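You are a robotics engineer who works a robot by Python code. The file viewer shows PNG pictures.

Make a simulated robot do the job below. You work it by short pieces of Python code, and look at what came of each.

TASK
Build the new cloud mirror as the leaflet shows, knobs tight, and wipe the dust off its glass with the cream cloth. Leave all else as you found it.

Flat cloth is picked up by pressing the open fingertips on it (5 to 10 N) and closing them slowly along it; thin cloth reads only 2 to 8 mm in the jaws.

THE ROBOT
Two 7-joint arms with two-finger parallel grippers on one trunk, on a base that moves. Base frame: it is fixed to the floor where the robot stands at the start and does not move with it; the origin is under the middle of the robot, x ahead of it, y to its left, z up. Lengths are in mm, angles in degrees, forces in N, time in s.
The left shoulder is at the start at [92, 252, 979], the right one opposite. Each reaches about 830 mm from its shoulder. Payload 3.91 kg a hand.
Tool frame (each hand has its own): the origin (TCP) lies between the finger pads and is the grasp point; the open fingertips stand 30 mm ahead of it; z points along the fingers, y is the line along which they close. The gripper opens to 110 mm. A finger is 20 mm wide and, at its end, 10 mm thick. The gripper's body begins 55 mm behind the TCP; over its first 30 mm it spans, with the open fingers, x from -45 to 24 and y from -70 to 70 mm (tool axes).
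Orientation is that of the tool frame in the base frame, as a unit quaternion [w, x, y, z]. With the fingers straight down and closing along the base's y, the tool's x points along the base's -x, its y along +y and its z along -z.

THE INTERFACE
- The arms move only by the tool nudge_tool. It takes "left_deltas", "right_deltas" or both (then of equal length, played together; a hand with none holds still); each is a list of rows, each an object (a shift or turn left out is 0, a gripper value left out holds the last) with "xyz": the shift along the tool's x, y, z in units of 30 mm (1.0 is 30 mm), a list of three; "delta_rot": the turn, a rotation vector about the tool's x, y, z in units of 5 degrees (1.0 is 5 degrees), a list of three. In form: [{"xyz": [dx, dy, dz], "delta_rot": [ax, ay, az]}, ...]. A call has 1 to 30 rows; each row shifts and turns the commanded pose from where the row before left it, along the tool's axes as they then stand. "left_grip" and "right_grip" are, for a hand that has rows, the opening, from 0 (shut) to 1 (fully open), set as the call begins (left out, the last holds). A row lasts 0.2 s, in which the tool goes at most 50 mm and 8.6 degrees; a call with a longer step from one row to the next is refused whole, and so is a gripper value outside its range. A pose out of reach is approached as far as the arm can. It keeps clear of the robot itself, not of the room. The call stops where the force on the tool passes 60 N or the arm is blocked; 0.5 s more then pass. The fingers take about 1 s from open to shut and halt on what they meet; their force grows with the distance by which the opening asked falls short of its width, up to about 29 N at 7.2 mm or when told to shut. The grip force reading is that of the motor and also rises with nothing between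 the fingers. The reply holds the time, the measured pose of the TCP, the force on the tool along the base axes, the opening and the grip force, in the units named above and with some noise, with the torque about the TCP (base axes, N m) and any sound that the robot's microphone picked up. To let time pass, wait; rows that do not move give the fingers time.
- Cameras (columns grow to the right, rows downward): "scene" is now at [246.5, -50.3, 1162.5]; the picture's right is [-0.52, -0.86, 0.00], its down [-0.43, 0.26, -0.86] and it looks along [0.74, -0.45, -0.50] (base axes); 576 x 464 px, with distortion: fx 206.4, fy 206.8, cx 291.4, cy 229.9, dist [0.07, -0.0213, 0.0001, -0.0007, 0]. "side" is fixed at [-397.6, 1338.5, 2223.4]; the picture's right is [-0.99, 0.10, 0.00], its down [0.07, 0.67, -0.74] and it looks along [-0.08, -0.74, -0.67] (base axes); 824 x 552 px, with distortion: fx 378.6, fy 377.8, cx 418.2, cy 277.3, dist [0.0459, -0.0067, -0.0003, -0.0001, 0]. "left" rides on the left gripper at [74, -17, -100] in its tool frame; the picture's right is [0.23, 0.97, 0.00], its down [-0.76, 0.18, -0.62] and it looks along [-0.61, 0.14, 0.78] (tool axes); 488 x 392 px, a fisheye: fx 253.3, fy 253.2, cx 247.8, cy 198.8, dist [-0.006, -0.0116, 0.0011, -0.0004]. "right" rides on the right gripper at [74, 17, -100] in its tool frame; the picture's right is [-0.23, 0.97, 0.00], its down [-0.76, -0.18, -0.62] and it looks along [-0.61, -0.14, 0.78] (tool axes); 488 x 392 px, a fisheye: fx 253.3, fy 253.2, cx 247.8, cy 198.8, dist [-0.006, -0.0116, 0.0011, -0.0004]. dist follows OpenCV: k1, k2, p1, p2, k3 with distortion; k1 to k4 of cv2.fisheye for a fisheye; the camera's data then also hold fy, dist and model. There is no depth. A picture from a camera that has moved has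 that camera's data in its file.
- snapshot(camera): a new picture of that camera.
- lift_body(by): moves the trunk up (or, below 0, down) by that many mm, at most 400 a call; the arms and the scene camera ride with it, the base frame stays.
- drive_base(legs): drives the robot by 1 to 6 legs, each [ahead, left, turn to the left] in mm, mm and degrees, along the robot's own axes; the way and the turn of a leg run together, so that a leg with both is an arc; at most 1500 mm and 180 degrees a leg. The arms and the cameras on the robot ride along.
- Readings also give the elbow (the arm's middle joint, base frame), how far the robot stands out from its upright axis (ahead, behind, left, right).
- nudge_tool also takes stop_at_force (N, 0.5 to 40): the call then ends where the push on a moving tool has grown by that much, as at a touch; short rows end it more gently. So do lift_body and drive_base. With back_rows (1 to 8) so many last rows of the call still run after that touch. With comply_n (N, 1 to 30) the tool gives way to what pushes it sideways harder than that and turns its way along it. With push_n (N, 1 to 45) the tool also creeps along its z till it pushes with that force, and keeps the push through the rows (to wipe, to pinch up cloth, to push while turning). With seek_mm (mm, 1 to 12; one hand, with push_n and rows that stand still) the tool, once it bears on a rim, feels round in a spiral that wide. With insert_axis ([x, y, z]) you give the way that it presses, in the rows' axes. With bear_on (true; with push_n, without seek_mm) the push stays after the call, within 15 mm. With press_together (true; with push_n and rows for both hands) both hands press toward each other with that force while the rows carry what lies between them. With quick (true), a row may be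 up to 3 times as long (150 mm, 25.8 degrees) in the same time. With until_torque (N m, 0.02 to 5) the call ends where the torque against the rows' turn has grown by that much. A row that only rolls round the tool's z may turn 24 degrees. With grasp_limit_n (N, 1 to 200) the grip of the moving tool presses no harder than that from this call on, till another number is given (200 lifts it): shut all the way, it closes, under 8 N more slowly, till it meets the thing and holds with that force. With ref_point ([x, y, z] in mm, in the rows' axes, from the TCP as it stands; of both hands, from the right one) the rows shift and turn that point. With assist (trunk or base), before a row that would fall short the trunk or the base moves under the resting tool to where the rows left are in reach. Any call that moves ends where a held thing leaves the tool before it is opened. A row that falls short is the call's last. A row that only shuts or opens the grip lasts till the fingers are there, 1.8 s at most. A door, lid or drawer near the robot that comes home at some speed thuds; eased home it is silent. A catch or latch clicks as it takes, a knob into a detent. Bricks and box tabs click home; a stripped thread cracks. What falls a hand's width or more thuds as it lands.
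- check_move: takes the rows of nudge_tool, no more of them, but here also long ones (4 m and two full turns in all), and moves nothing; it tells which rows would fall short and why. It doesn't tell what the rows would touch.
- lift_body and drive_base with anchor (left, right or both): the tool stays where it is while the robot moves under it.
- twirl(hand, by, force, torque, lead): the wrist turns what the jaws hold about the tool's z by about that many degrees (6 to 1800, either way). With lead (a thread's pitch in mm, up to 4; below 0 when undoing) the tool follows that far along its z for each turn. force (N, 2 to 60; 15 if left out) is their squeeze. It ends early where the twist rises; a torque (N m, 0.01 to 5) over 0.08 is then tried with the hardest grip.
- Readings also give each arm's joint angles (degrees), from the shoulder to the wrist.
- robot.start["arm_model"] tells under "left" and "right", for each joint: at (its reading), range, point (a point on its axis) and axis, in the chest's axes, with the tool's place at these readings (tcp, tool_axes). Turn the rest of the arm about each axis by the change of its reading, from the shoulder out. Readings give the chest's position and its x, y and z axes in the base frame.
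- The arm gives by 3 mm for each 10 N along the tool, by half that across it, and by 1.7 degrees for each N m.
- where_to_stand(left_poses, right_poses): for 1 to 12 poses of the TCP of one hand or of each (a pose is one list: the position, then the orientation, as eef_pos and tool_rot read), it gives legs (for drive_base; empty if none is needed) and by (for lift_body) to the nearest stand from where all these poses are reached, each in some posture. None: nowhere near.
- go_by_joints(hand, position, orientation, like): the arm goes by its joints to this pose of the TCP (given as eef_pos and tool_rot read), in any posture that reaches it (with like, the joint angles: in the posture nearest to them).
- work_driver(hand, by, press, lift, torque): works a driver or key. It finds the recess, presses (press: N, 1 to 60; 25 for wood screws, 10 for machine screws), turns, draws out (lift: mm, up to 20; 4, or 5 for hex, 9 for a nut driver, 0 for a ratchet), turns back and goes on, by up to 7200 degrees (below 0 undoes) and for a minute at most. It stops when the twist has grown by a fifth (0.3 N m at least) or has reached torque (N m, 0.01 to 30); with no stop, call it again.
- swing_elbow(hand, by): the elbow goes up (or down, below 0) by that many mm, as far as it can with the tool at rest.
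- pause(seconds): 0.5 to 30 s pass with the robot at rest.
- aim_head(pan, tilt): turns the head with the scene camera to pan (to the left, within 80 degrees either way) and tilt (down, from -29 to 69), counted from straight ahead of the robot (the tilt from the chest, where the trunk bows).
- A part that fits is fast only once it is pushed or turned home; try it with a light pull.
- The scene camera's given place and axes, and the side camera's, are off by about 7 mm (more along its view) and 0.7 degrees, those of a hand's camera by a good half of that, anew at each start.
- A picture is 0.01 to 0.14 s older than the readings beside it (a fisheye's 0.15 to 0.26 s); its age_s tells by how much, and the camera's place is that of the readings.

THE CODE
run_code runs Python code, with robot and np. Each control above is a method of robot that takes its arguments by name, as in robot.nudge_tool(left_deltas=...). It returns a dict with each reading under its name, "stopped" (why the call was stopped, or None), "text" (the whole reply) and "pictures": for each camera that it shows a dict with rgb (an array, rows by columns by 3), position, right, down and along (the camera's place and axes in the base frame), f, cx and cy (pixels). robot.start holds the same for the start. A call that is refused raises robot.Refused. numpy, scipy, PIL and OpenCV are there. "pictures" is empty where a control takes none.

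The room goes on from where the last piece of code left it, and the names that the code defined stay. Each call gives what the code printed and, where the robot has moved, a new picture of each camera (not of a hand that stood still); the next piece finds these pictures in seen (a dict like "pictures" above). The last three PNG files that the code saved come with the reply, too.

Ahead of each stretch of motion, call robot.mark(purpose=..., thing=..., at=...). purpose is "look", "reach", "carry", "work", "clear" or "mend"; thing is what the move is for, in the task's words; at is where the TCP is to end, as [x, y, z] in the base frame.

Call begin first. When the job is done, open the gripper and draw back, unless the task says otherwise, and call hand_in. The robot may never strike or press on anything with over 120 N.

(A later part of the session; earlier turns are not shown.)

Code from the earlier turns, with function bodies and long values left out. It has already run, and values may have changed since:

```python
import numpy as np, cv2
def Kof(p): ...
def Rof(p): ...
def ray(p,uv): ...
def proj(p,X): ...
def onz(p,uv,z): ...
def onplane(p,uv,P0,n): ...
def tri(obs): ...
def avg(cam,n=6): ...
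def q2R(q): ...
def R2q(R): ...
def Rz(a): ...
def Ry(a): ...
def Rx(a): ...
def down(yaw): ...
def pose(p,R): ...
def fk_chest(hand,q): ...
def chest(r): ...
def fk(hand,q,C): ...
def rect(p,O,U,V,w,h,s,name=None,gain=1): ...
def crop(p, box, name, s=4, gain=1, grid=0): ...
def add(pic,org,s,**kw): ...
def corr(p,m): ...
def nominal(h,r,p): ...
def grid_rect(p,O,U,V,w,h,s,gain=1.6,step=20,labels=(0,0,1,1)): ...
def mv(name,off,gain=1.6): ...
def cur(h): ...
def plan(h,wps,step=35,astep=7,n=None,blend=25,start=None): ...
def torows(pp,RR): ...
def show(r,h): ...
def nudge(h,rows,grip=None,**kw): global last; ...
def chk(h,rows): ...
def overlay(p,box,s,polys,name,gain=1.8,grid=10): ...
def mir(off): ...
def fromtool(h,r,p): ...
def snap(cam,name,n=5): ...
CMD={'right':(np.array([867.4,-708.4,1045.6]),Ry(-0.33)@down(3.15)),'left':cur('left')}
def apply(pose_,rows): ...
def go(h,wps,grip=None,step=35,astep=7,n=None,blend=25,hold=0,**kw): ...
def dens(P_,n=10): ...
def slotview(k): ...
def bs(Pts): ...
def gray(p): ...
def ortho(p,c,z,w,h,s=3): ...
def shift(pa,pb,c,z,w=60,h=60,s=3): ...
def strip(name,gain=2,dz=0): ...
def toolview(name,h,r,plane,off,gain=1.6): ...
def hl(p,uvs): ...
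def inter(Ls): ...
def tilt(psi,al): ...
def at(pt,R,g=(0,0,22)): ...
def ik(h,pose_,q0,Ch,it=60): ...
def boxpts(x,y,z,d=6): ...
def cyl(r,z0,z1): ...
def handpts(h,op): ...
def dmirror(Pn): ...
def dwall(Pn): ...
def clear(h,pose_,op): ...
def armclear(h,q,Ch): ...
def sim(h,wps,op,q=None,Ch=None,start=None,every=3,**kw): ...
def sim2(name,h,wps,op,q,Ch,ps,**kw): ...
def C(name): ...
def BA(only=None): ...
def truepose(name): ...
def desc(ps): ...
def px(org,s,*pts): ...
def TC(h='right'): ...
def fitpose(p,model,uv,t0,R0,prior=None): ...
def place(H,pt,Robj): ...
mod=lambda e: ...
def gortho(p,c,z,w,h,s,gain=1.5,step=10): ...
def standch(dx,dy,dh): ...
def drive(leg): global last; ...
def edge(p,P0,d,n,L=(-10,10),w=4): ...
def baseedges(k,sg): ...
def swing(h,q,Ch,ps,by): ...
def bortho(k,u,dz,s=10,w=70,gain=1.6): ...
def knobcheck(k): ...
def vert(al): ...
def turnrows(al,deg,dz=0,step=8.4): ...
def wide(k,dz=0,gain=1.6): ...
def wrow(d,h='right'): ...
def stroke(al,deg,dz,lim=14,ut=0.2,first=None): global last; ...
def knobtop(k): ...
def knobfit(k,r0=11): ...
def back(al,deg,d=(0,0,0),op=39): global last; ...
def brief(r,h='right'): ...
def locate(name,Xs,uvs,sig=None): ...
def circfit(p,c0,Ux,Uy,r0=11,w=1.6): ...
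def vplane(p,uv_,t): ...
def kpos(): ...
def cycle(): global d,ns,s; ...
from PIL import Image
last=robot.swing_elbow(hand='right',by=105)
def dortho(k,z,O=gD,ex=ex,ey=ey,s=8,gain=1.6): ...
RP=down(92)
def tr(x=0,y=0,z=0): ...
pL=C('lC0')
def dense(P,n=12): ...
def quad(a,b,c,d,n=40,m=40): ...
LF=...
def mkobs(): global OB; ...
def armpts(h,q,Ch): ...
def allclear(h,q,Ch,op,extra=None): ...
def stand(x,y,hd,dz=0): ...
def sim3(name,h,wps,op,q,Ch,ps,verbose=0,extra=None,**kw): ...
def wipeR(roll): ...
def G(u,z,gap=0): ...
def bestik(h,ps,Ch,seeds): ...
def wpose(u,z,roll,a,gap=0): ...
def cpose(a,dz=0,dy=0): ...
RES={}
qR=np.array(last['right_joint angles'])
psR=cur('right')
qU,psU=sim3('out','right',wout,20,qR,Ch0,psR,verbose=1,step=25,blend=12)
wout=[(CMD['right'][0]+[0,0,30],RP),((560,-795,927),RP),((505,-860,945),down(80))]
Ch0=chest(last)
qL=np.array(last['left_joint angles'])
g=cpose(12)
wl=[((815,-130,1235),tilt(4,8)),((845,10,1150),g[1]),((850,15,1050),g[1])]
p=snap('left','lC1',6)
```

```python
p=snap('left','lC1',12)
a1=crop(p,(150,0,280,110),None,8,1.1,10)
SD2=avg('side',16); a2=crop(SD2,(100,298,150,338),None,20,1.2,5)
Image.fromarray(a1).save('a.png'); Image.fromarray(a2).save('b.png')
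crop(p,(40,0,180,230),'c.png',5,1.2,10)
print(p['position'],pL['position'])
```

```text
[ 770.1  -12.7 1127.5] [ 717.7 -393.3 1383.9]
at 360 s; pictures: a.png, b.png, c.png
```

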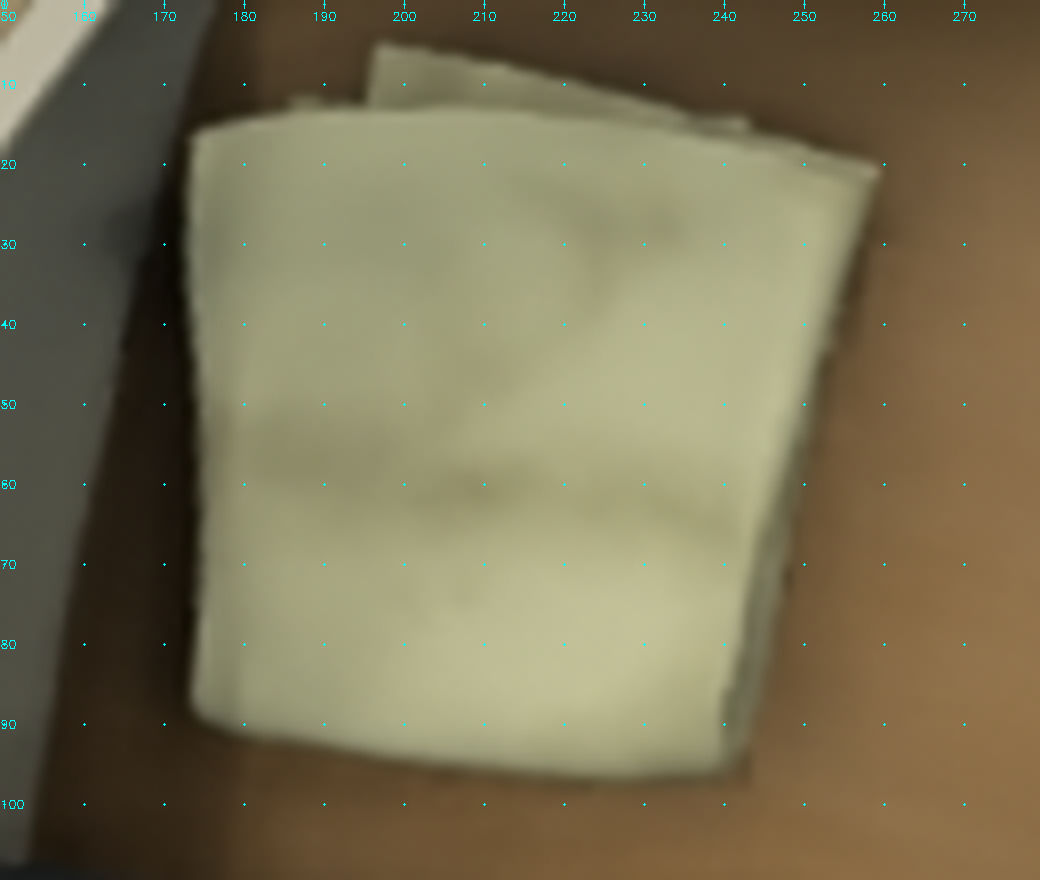

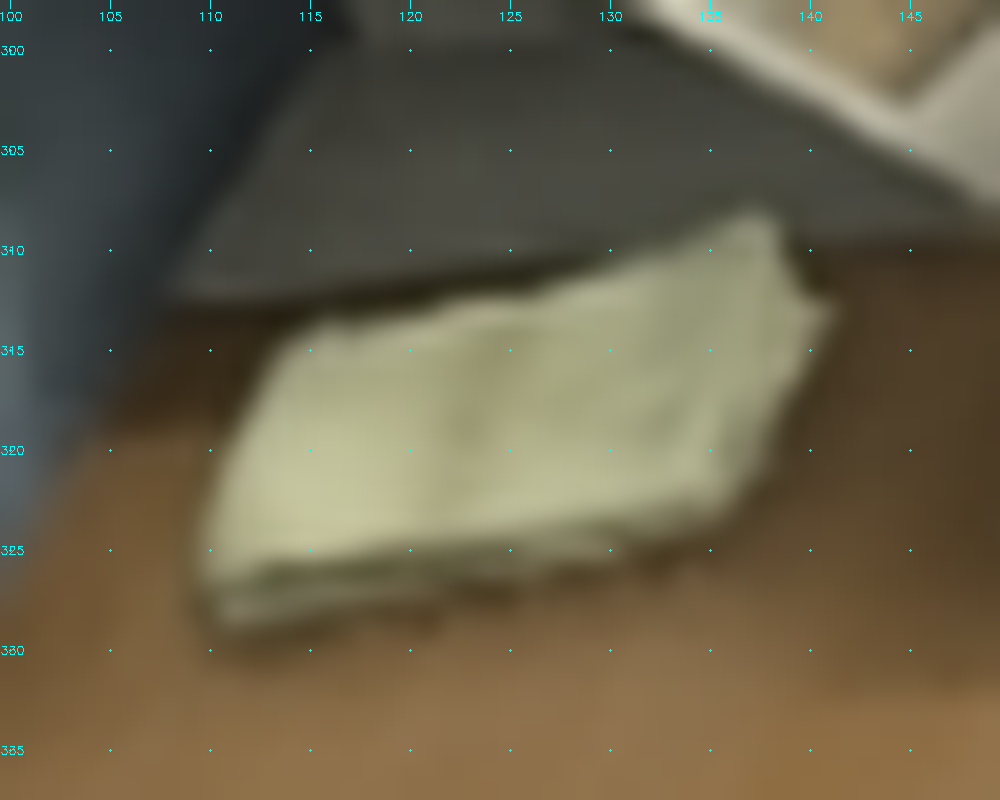

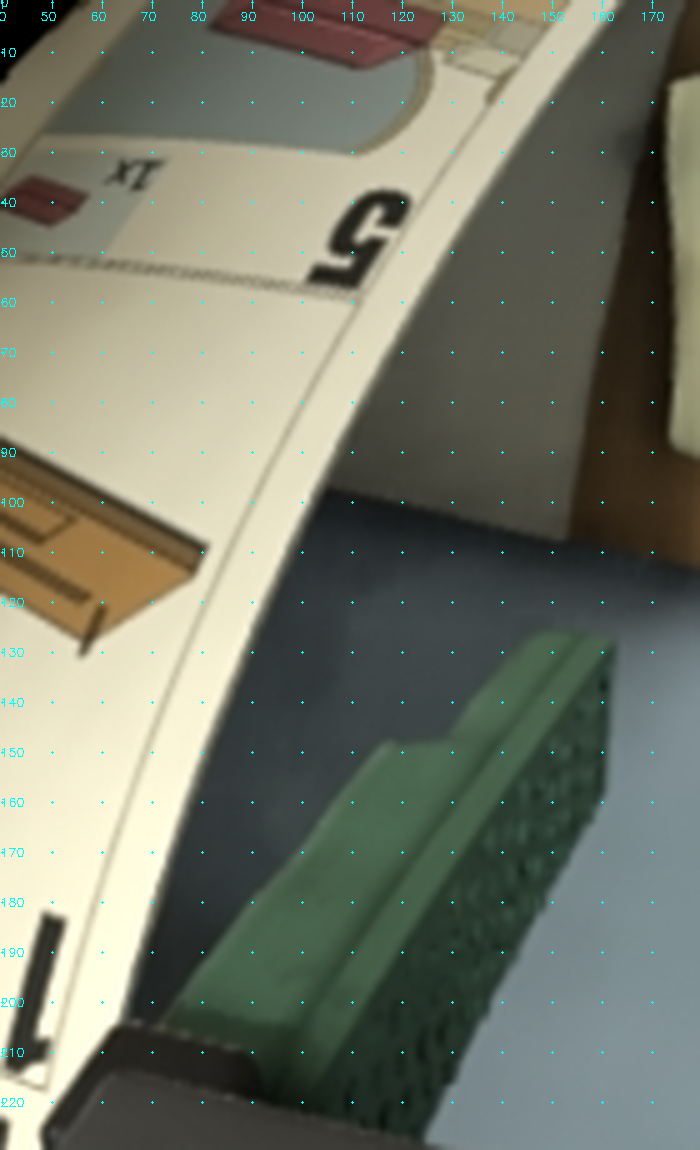

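```python
crop(pL,(330,80,400,230),'c.png',7,1.1,10)
e1=px((40,0),5,(622,3),(497,160),(410,305),(328,485),(252,635),(190,800),(128,1015))
d=ray(p,e1); n1=np.linalg.svd(d)[2][-1]; print('res',(d@n1*253).round(2).tolist())
for z in (820,900,950,1000,1086):
    x=788+(z-820)*142/266; o=p['position']; print(z,round(x),'y',round(o[1]-(n1[0]*(x-o[0])+n1[2]*(z-o[2]))/n1[1],1))
print('plate',onz(p,px((40,0),5,(685,3),(567,538)),821))
# features
print('5',tri([(p,px((40,0),5,(360,240))[0]),(pL,np.array([731,278])/2)]))
print('desk corner',tri([(p,np.array([572,286])/2-.25),(pL,np.array([789,351])/2-.25)]),onz(p,np.array([572,286])/2-.25,818))
print('cloth FL',tri([(p,px((150,0),8,(878,168))[0]),(pL,px((270,0),5,(611,612))[0])]))
print('cloth FRlow',tri([(p,px((150,0),8,(377,43))[0]),(pL,px((270,0),5,(493,572))[0])]))
```

```text
res [1.04, -1.16, -0.87, 1.38, -0.3, -0.26, 0.21]
820 788 y -95.8
900 831 y -92.8
950 857 y -90.9
1000 884 y -89.0
1086 930 y -85.7
plate [[822.9 -94.  821. ]
 [981.8 -90.3 821. ]]
5 (array([ 854.2, -110.6,  932.9]), [[0.1, -0.7], [-0.0, 0.3]])
desk corner (array([964.1, 110.9, 823.1]), [[0.0, -1.7], [0.1, 0.9]]) [970.3 114.4 818. ]
cloth FL (array([815.5,   4.5, 831.1]), [[0.2, -0.3], [-0.1, 0.1]])
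cloth FRlow (array([821.2, -67.9, 826.6]), [[0.2, -0.6], [-0.1, 0.3]])
at 360 s; pictures: c.png
```

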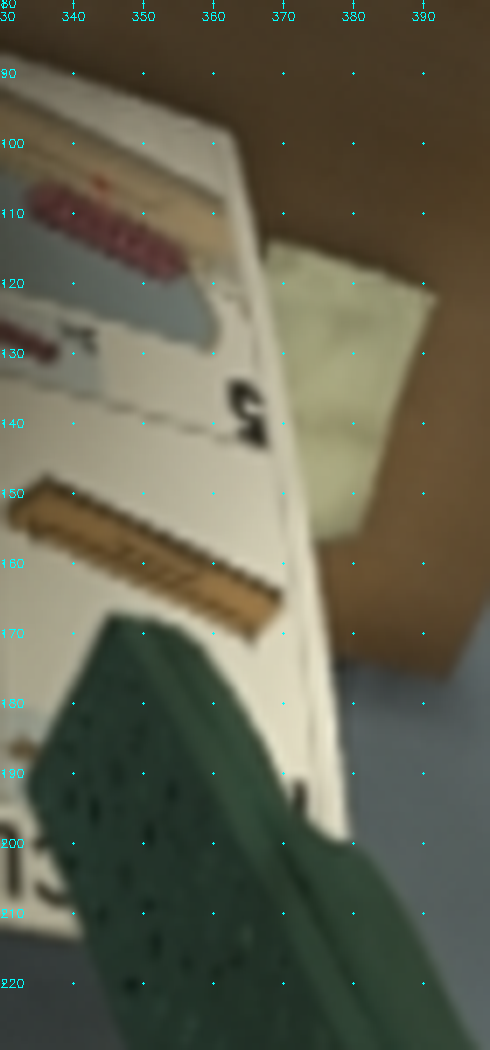

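```python
LF.update(bl=np.array([792,-96,820.]),tl=np.array([934,-88,1086.])); mkobs()
tL=np.array([784.7,-375.8,1291.7]); RL=q2R([0.001,-0.003,1,0])
ims=[grid_rect(C('sD0'),tL+RL@np.array([x,30,-220]),-RL[:,1],RL[:,2],120,260,4,1.3,10,(30,-220,-1,1)) for x in (24,0)]
Image.fromarray(np.hstack(ims)).save('a.png')
pt=dict(TC('left')); pt['rgb']=C('lC1')['rgb']
print(onplane(pt,np.array([[58,543],[893,637],[852,542]])/2,[24,0,0],[1,0,0]), onplane(pt,np.array([[852,542]])/2,[0,0,-55],[0,0,1]))
pt=dict(TC('right')); print(onplane(pt,np.array([[110,730],[935,680],[148,600],[866,520]])/2,[24,0,0],[1,0,0]),onplane(pt,np.array([[182,517],[812,418]])/2,[0,0,-55],[0,0,1]))
```

```text
[[ 24.  -52.6 -73.7]
 [ 24.   51.2 -74.6]
 [ 24.   51.1 -56.6]] [[ 22.1  54.1 -55. ]]
[[ 24.  -50.6 -98.6]
 [ 24.   51.9 -98.4]
 [ 24.  -51.7 -74.6]
 [ 24.   52.  -76. ]] [[ 22.4 -54.3 -55. ]
 [ 21.6  54.4 -55. ]]
at 360 s; pictures: a.png
```

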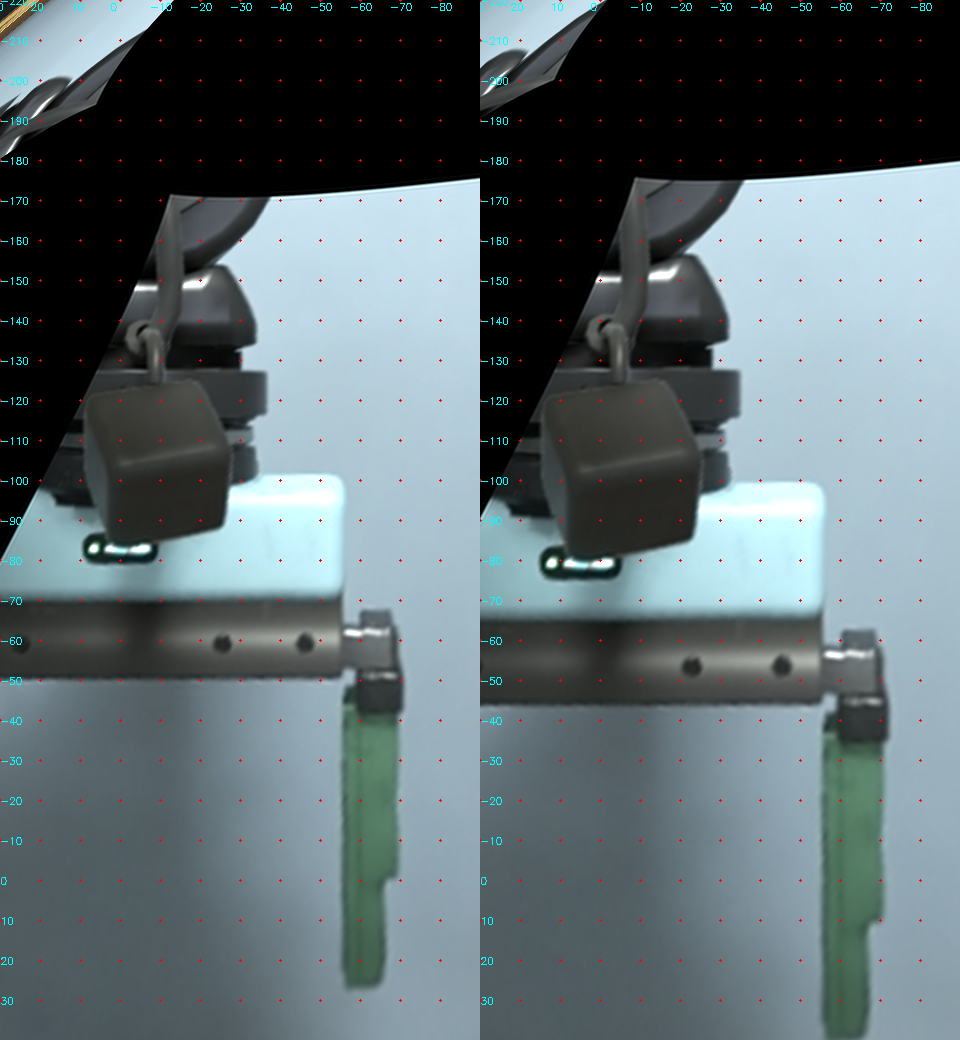

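```python
def handpts(h,op):
    s=1 if h=='right' else -1; o=op/2
    body=np.vstack([boxpts((-45,24),(-56,56),(-104,-53)),cyl(38,-150,-100),cyl(48,-230,-150)])
    cam=boxpts((58,100),tuple(sorted((0,36*s))),(-135,-88))
    fing=np.vstack([boxpts((-10,10),y,z,4) for y,z in (((o,o+10),(5,30)),((-o-10,-o),(5,30)),((o,o+15),(-68,5)),((-o-15,-o),(-68,5)))])
    return {'body':body,'cam':cam,'fing':fing}
RC=Rx(-2)@tilt(9,3); tipC=np.array([880,-27,835.]); gC=tipC-30*RC[:,2]; print(RC[:,2],gC)
wl=[(gC+[-6,24,85],RC),(gC+[0,2,14],RC)]
qL=np.array(last['left_joint angles'])
sim3('in','left',wl+[(gC+[0,0,-12],RC)],46,qL,chest(last),CMD['left'],verbose=1,step=25,blend=15)
robot.mark(purpose='reach',thing='cream cloth',at=[float(v) for v in gC])
go('left',wl,grip=46,step=25,blend=15,hold=1)
print(allclear('left',np.array(last['left_joint angles']),chest(last),46))
p=snap('left','lC2',6); crop(p,(0,0,488,392),'b.png',2,1.3)
Image.fromarray(gortho(p,(870,-40),835,200,200,5,1.3,10)).save('a.png')
```

```text
[ 0.1 -0.  -1. ] [878.4 -26.2 864.9]
   0 [ 853.   13. 1038.]  [108, 63, -97, 100, -97, 78, -133] [ 553.  167. 1245.] {'old': (84, 152), 'leaf': (65, 157), 'wall': (83, 110)}
   1 [ 857.    9. 1017.]  [106, 61, -98, 97, -96, 77, -134] [ 563.  161. 1238.] {'old': (81, 142), 'leaf': (54, 136), 'wall': (77, 99)}
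   2 [862.   6. 995.]  [103, 59, -99, 94, -95, 75, -135] [ 573.  154. 1231.] {'old': (82, 132), 'leaf': (46, 117), 'wall': (70, 88)}
   3 [867.   2. 973.]  [101, 57, -99, 90, -94, 74, -137] [ 583.  146. 1223.] {'old': (87, 124), 'leaf': (41, 98), 'wall': (63, 77)}
   4 [872.  -2. 951.]  [99, 54, -100, 86, -92, 73, -138] [ 593.  137. 1214.] {'leaf': (35, 80), 'wall': (57, 67)}
   5 [874.  -8. 930.]  [97, 53, -100, 85, -93, 71, -138] [ 600.  130. 1205.] {'leaf': (28, 66), 'desk': (80, 252), 'wall': (55, 64)}
   6 [876. -15. 908.]  [95, 51, -101, 83, -94, 69, -138] [ 606.  124. 1196.] {'leaf': (20, 54), 'desk': (59, 232), 'wall': (54, 62)}
   7 [878. -21. 887.]  [93, 49, -102, 81, -94, 66, -138] [ 611.  116. 1186.] {'old': (102, 79), 'leaf': (13, 42), 'desk': (37, 210), 'wall': (52, 61)}
   8 [878. -25. 865.]  [91, 48, -102, 79, -95, 64, -138] [ 616.  109. 1175.] {'old': (114, 69), 'leaf': (10, 33), 'desk': (15, 188), 'wall': (52, 61)}
   9 [878. -26. 853.]  [90, 47, -102, 78, -95, 63, -138] [ 617.  106. 1169.] {'old': (121, 64), 'leaf': (9, 30), 'desk': (4, 176), 'wall': (52, 61)}
in 10  {'old': [81, 64], 'leaf': [9, 30], 'desk': [4, 176], 'wall': [52, 61]} q [90, 47, -102, 78, -95, 63, -138] mg [62, 70, 45, 44, 67, 37, 34] elb [ 617.  106. 1169.]
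left t 362.7 stop: None pos [878.4, -24.9, 879.8] yaw 9.0 z [0.05, -0.028, -0.998] F [0.3, 0.2, -0.6] T [-0.01, -0.01, -0.01] open 46.1 gf 0.1
   q [93.8, 48.3, -103.8, 80.6, -93.7, 64.9, -137.1] elbow [616.5, 112.6, 1184.7]
   ! left joints allow a turn about the tool's z of: [30.0, -310.0]
{'old': (107, 77), 'leaf': (9, 36), 'base': (521, 572), 'desk': (31, 204), 'new': (405, 360), 'wall': (50, 59)}
at 363 s; pictures: scene, left, side, b.png, a.png
```

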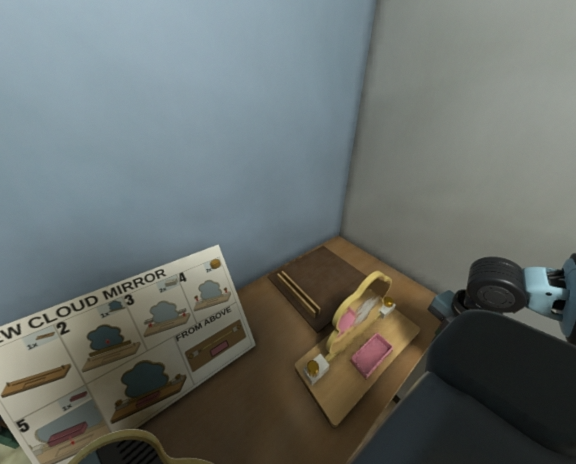

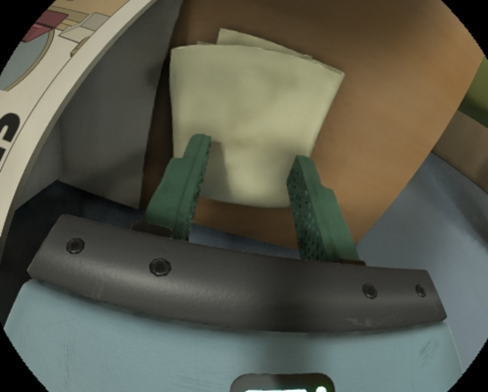

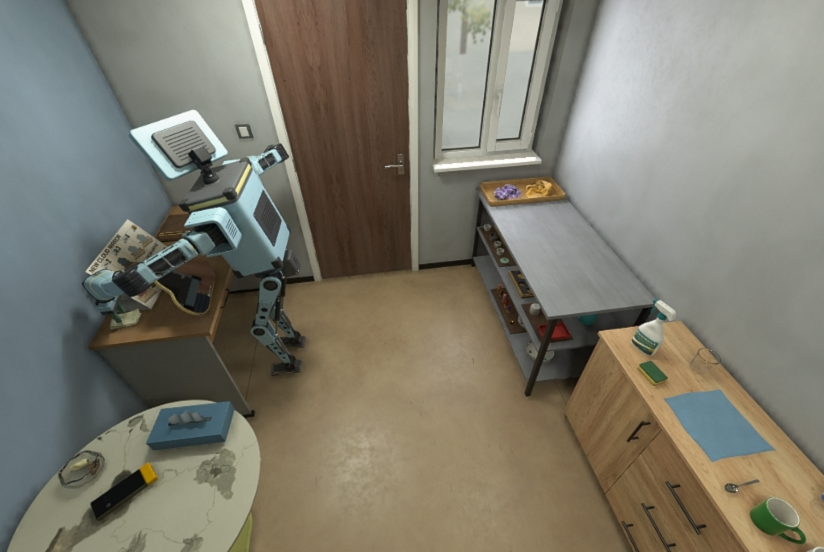

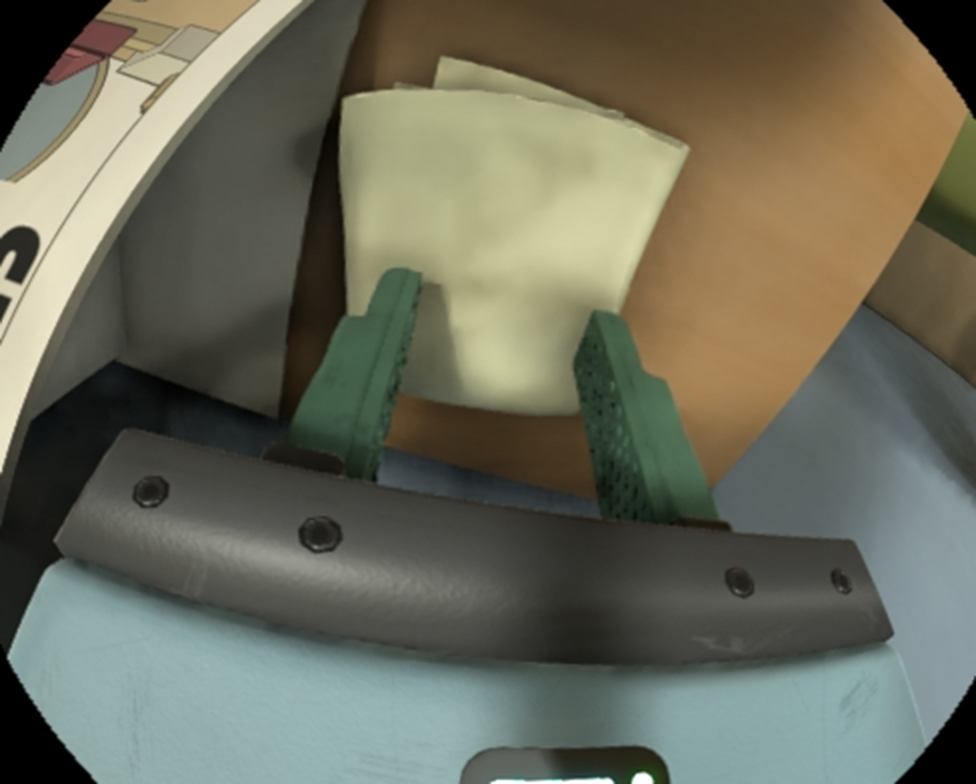

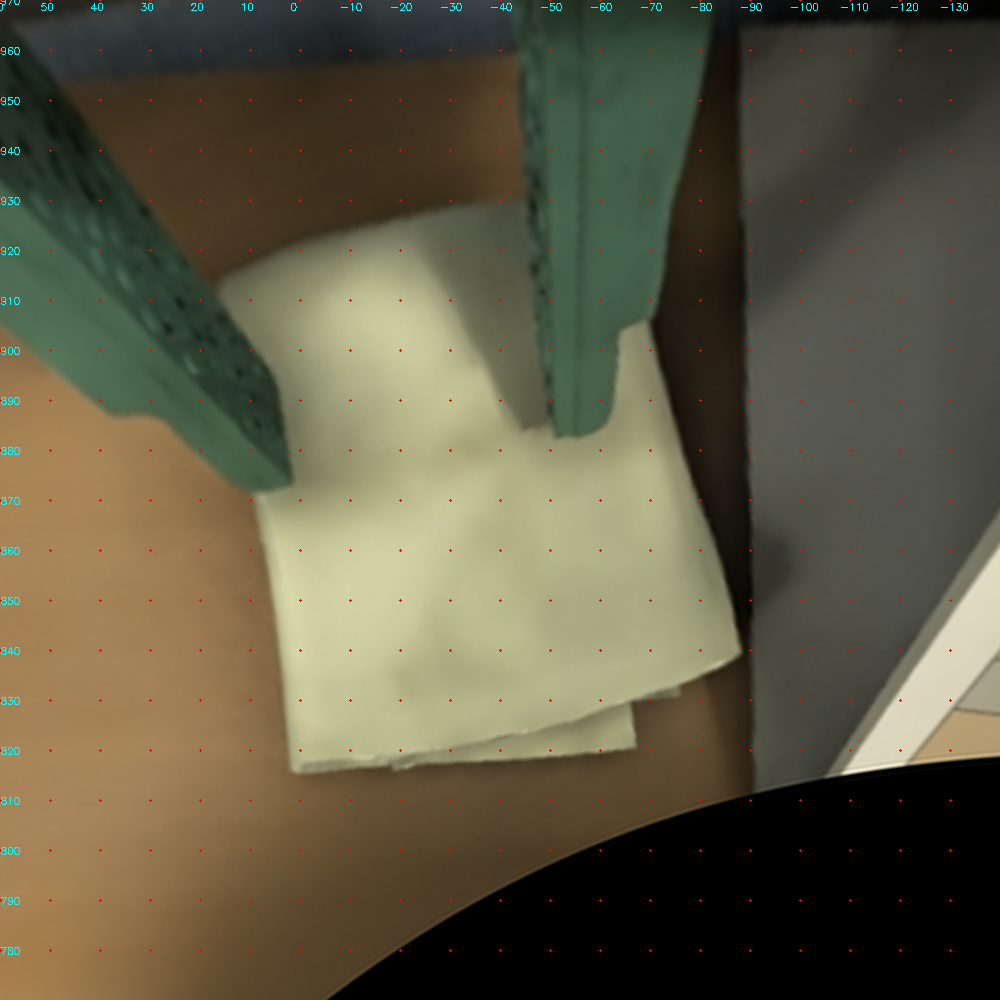

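```python
go('left',[(gC+[0,0,-17],RC)],step=4,blend=1,stop_at_force=5)
print('tip z',(cur('left')[0]+30*cur('left')[1][:,2]))
p=snap('left','lC3',6); crop(p,(120,0,400,260),'b.png',4,1.2)
Image.fromarray(gortho(p,(870,-40),832,200,200,5,1.3,10)).save('a.png')
```

```text
left t 364.9 stop: stopped in row 8 (left hand): the force on the tool changed by as much as was asked; the commanded pose now lies on the row's line, as far along as the tool got pos [878.9, -26.2, 858.2] yaw 9.1 z [0.05, -0.026, -0.998] F [-0.6, 0.1, 2.1] T [0.09, 0.02, 0.01] open 46.3 gf 0.1
   q [91.4, 46.8, -103.8, 77.9, -94.2, 62.9, -137.9] elbow [622.7, 106.3, 1176.3]
   ! left joints allow a turn about the tool's z of: [30.0, -310.0]
   ! stopped in row 8 (left hand): the force on the tool changed by as much as was asked; the commanded pose now lies on the row's line, as far along as the tool got
tip z [880.4 -27.  828.2]
at 365 s; pictures: scene, left, side, b.png, a.png
```

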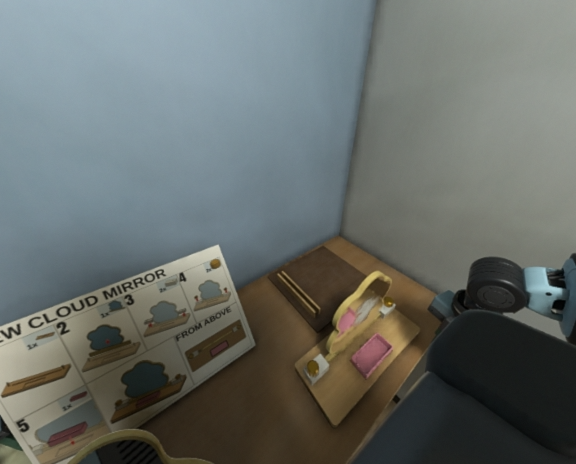

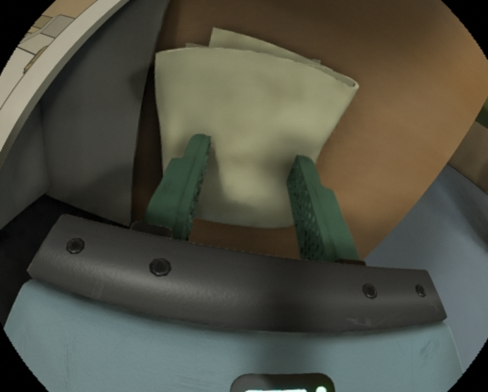

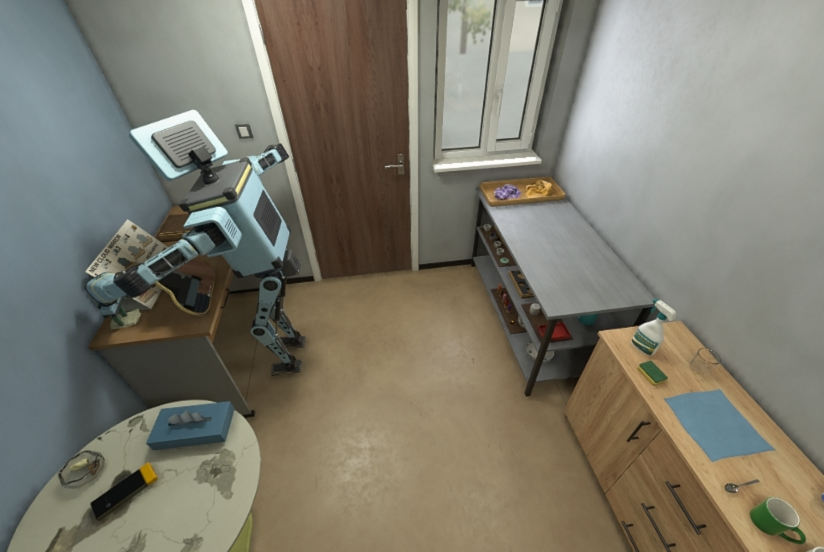

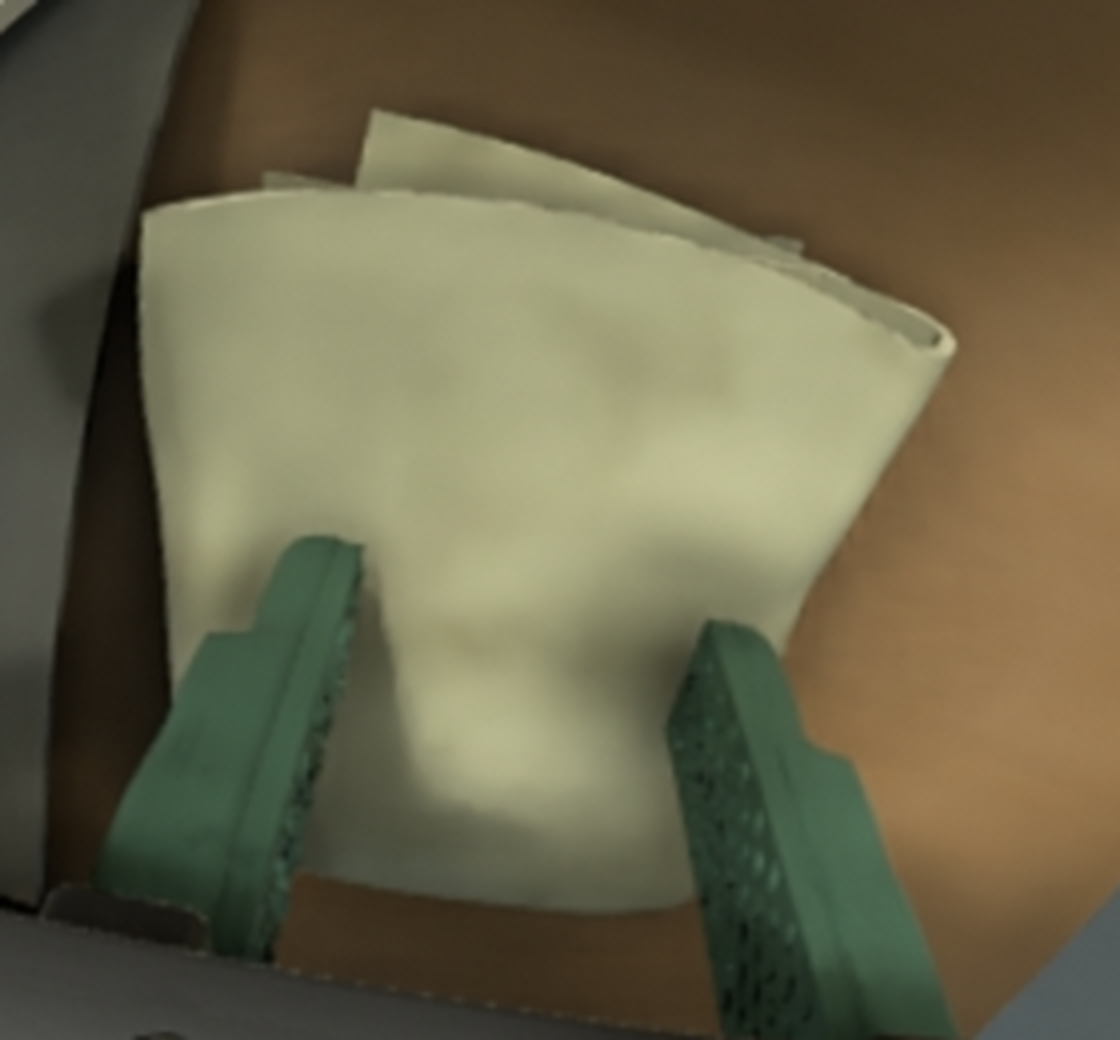

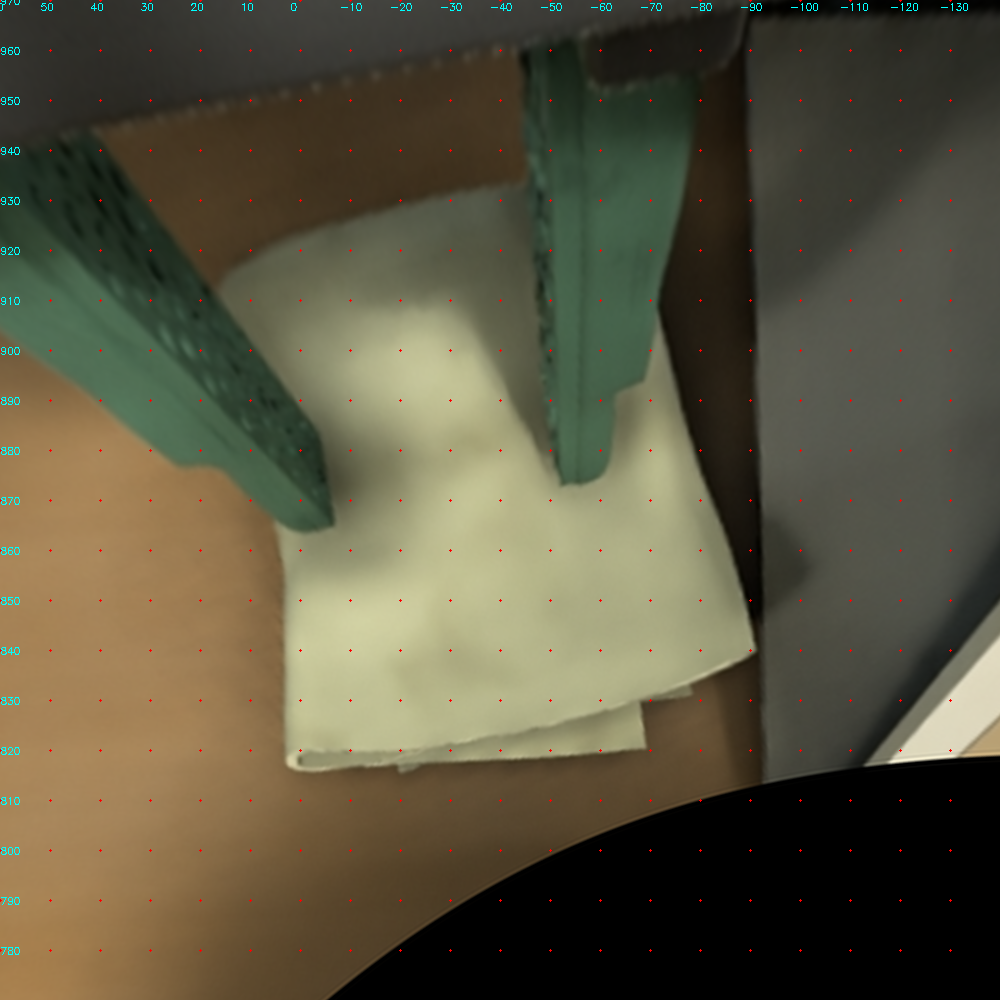

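```python
nudge('left',[{'delta_rot':[-0.16,0,0]},{},{}],push_n=8)
nudge('left',[{}]*9,grip=0,push_n=8,grasp_limit_n=7.5)
CMD['left']=cur('left')
p=snap('left','lC4',6); crop(p,(120,0,400,260),'b.png',4,1.2)
crop(avg('side',10),(95,285,155,340),'a.png',14,1.2)
```

```text
left t 365.8 stop: None pos [880.0, -25.2, 858.5] yaw 9.0 z [0.051, -0.014, -0.999] F [0.4, -0.5, 6.3] T [0.06, -0.01, 0.01] open 46.3 gf 0.1
   q [91.4, 46.5, -104.1, 77.8, -94.9, 63.1, -137.4] elbow [619.0, 106.4, 1172.8]
   ! left joints allow a turn about the tool's z of: [30.0, -310.0]
left t 369.9 stop: None pos [880.3, -25.1, 857.3] yaw 8.8 z [0.053, -0.014, -0.998] F [0.2, -0.4, 7.8] T [0.03, -0.01, 0.0] open 14.9 gf 5.9
   q [91.4, 46.5, -103.9, 77.7, -95.0, 63.1, -137.6] elbow [619.0, 106.4, 1172.8]
   ! left joints allow a turn about the tool's z of: [30.0, -310.0]
at 371 s; pictures: scene, left, side, b.png, a.png
```

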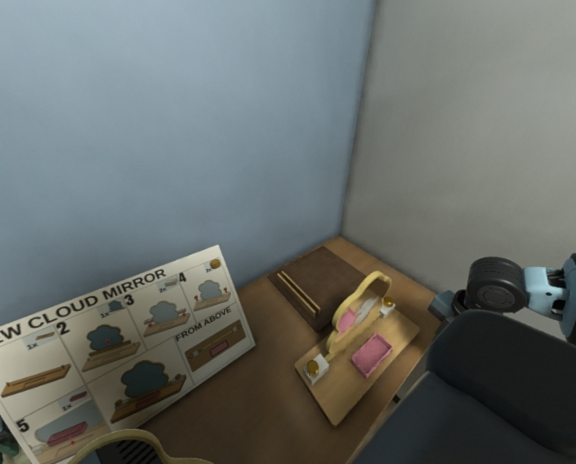

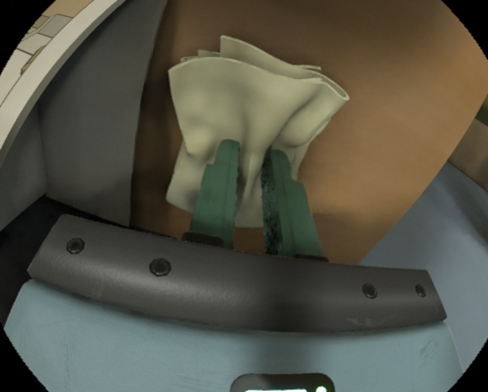

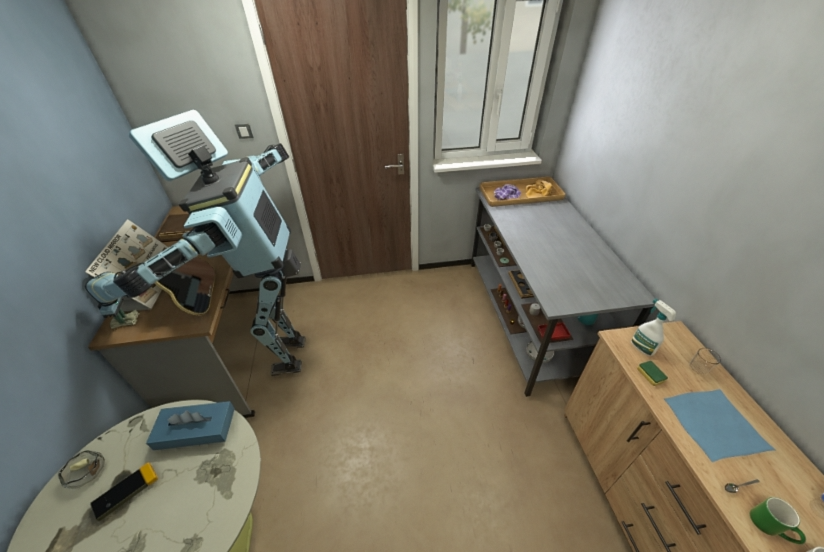

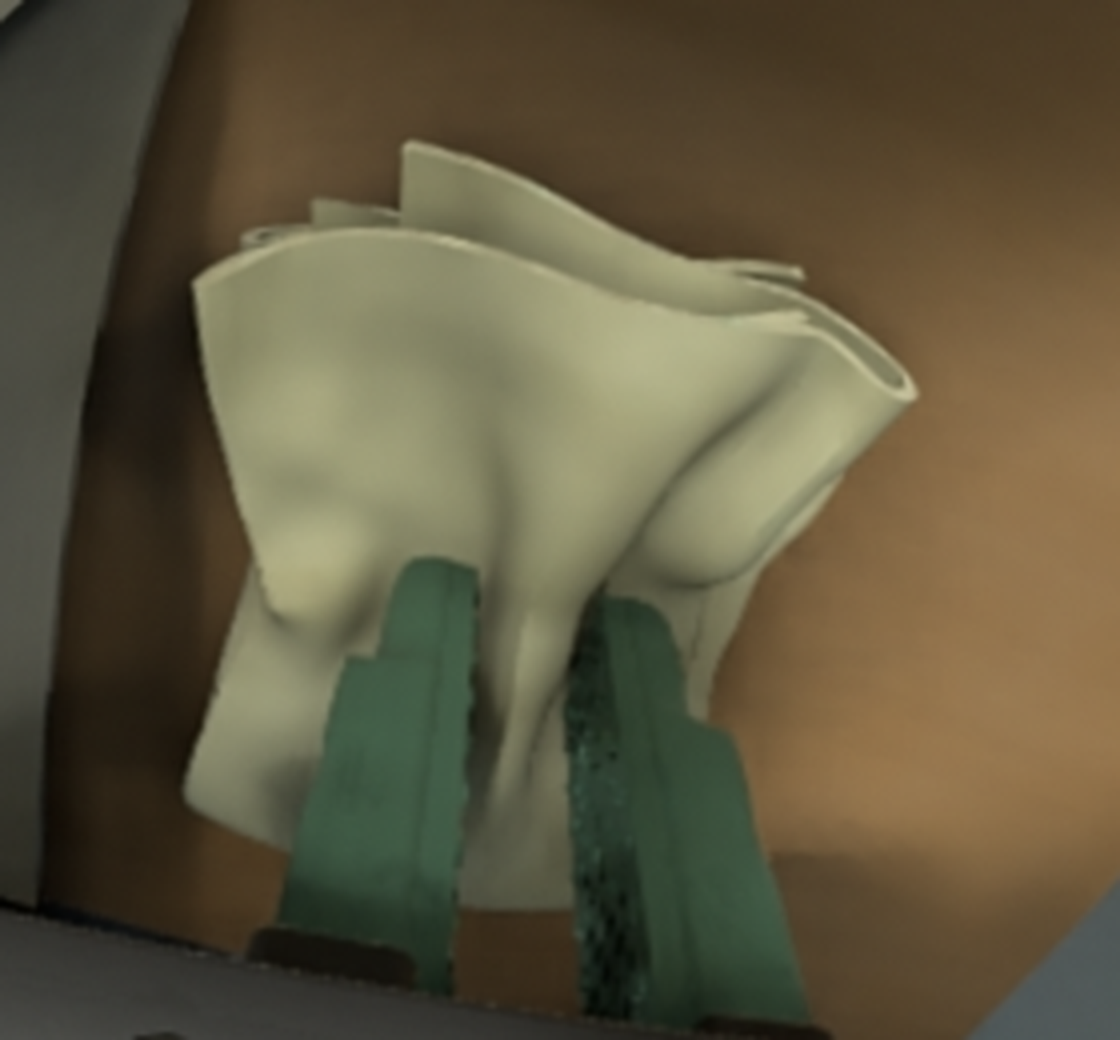

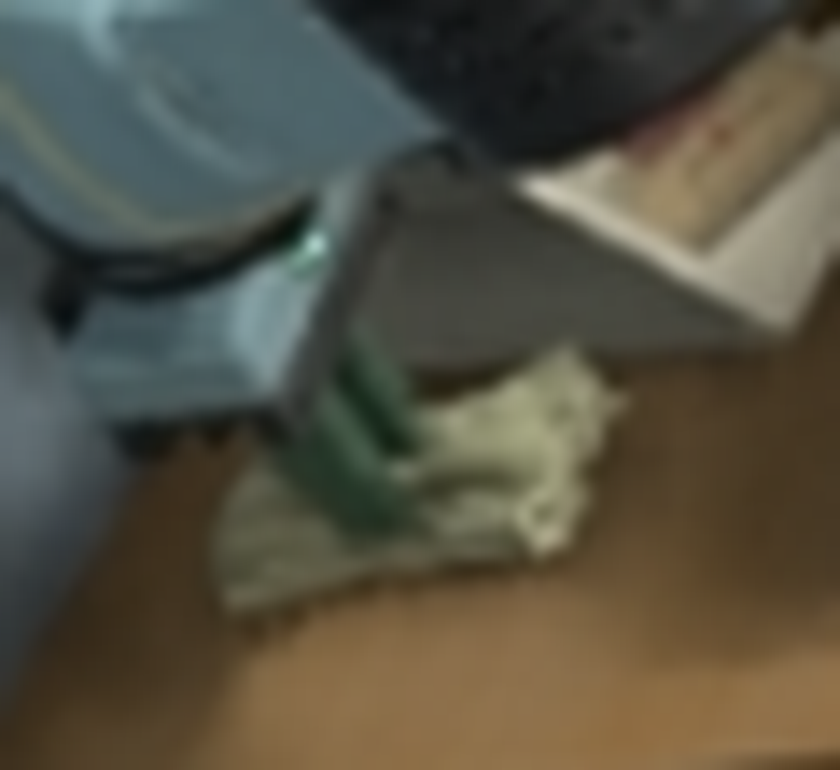

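```python
nudge('left',[{}]*4,grip=0,push_n=8,grasp_limit_n=200)
CMD['left']=cur('left')
p=snap('left','lC5',4); crop(p,(120,0,400,260),'b.png',4,1.2)
```

```text
left t 372.4 stop: None pos [880.6, -25.5, 857.8] yaw 8.8 z [0.053, -0.012, -0.999] F [-0.1, -1.0, 7.1] T [0.01, -0.06, 0.0] open 9.1 gf 29.2
   q [91.4, 46.4, -103.9, 77.7, -95.0, 63.3, -137.6] elbow [619.2, 106.0, 1174.8]
   ! left joints allow a turn about the tool's z of: [30.0, -310.0]
at 373 s; pictures: scene, left, side, b.png
```

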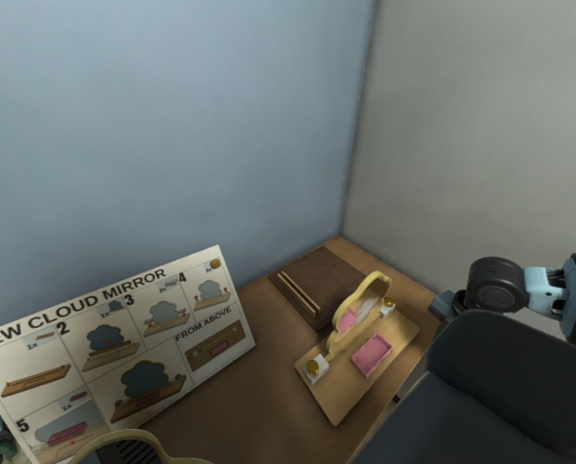

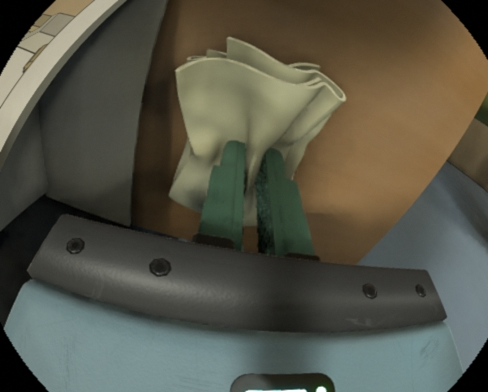

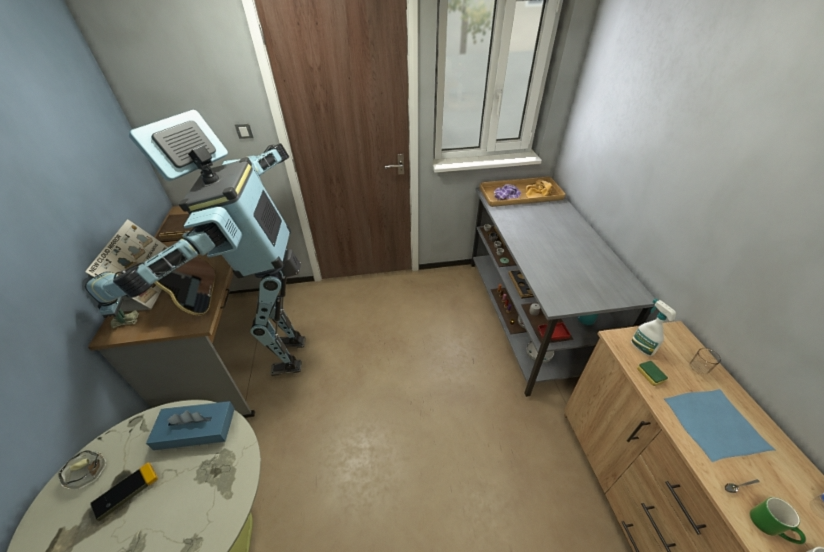

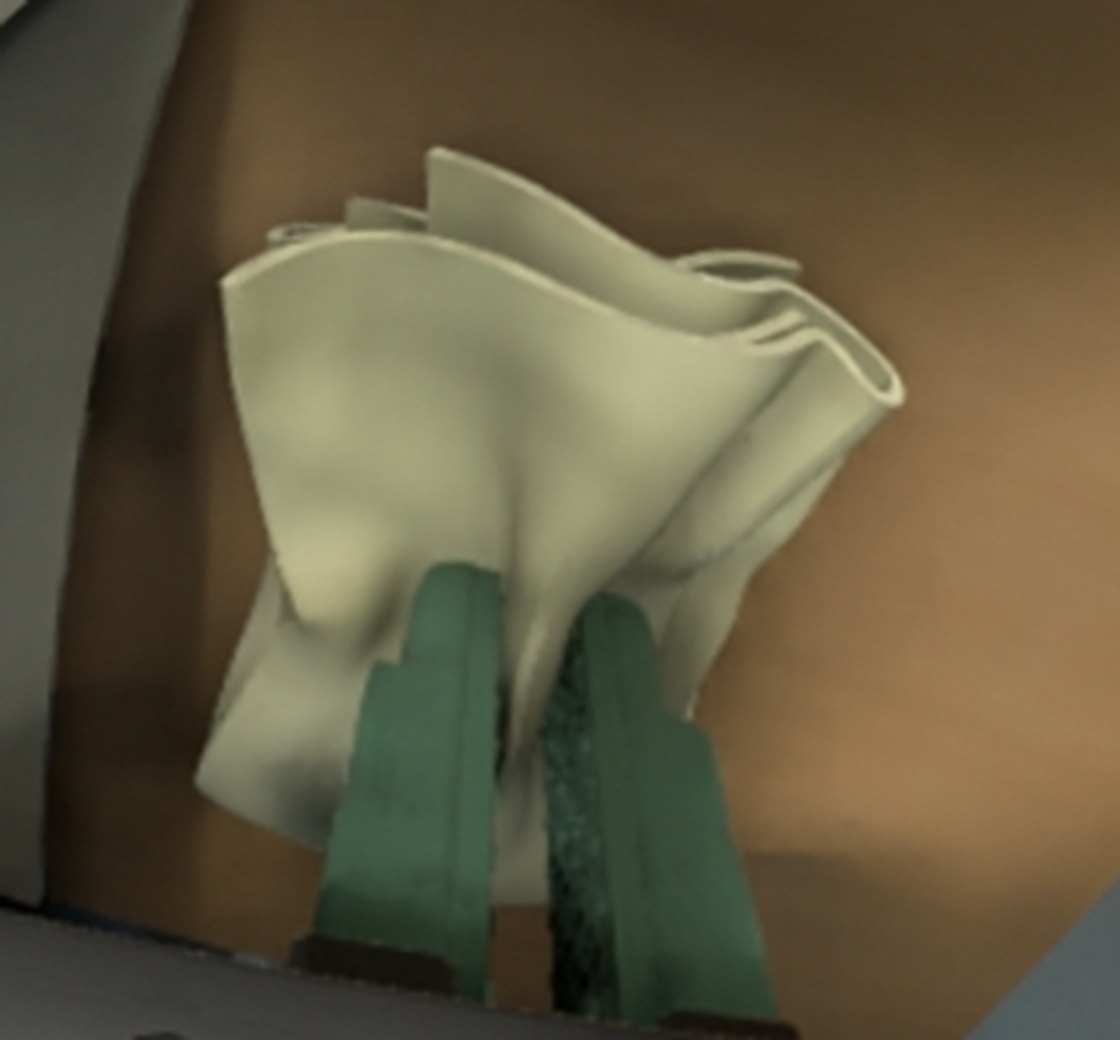

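```python
GRASP_C=cur('left')
robot.mark(purpose='carry',thing='cream cloth',at=[600,-756,961])
go('left',[(GRASP_C[0]+[0,3,20],None),(gC+[-6,26,90],RC),((850,15,1090),tilt(9,10))],step=28,blend=12,hold=1)
p=snap('left','lC6',4); crop(p,(120,0,400,260),'b.png',4,1.2)
crop(avg('side',6),(70,240,170,350),'a.png',8,1.2)
```

```text
left t 375.2 stop: None pos [850.8, 16.1, 1086.6] yaw 9.0 z [0.166, 0.027, -0.986] F [0.7, -1.1, -0.4] T [-0.04, 0.06, 0.03] open 8.8 gf 28.8
   q [114.5, 63.0, -96.9, 99.3, -91.8, 85.0, -134.8] elbow [550.6, 167.2, 1266.2]
   ! left joints allow a turn about the tool's z of: [30.0, -300.0]
at 375 s; pictures: scene, left, side, b.png, a.png
```

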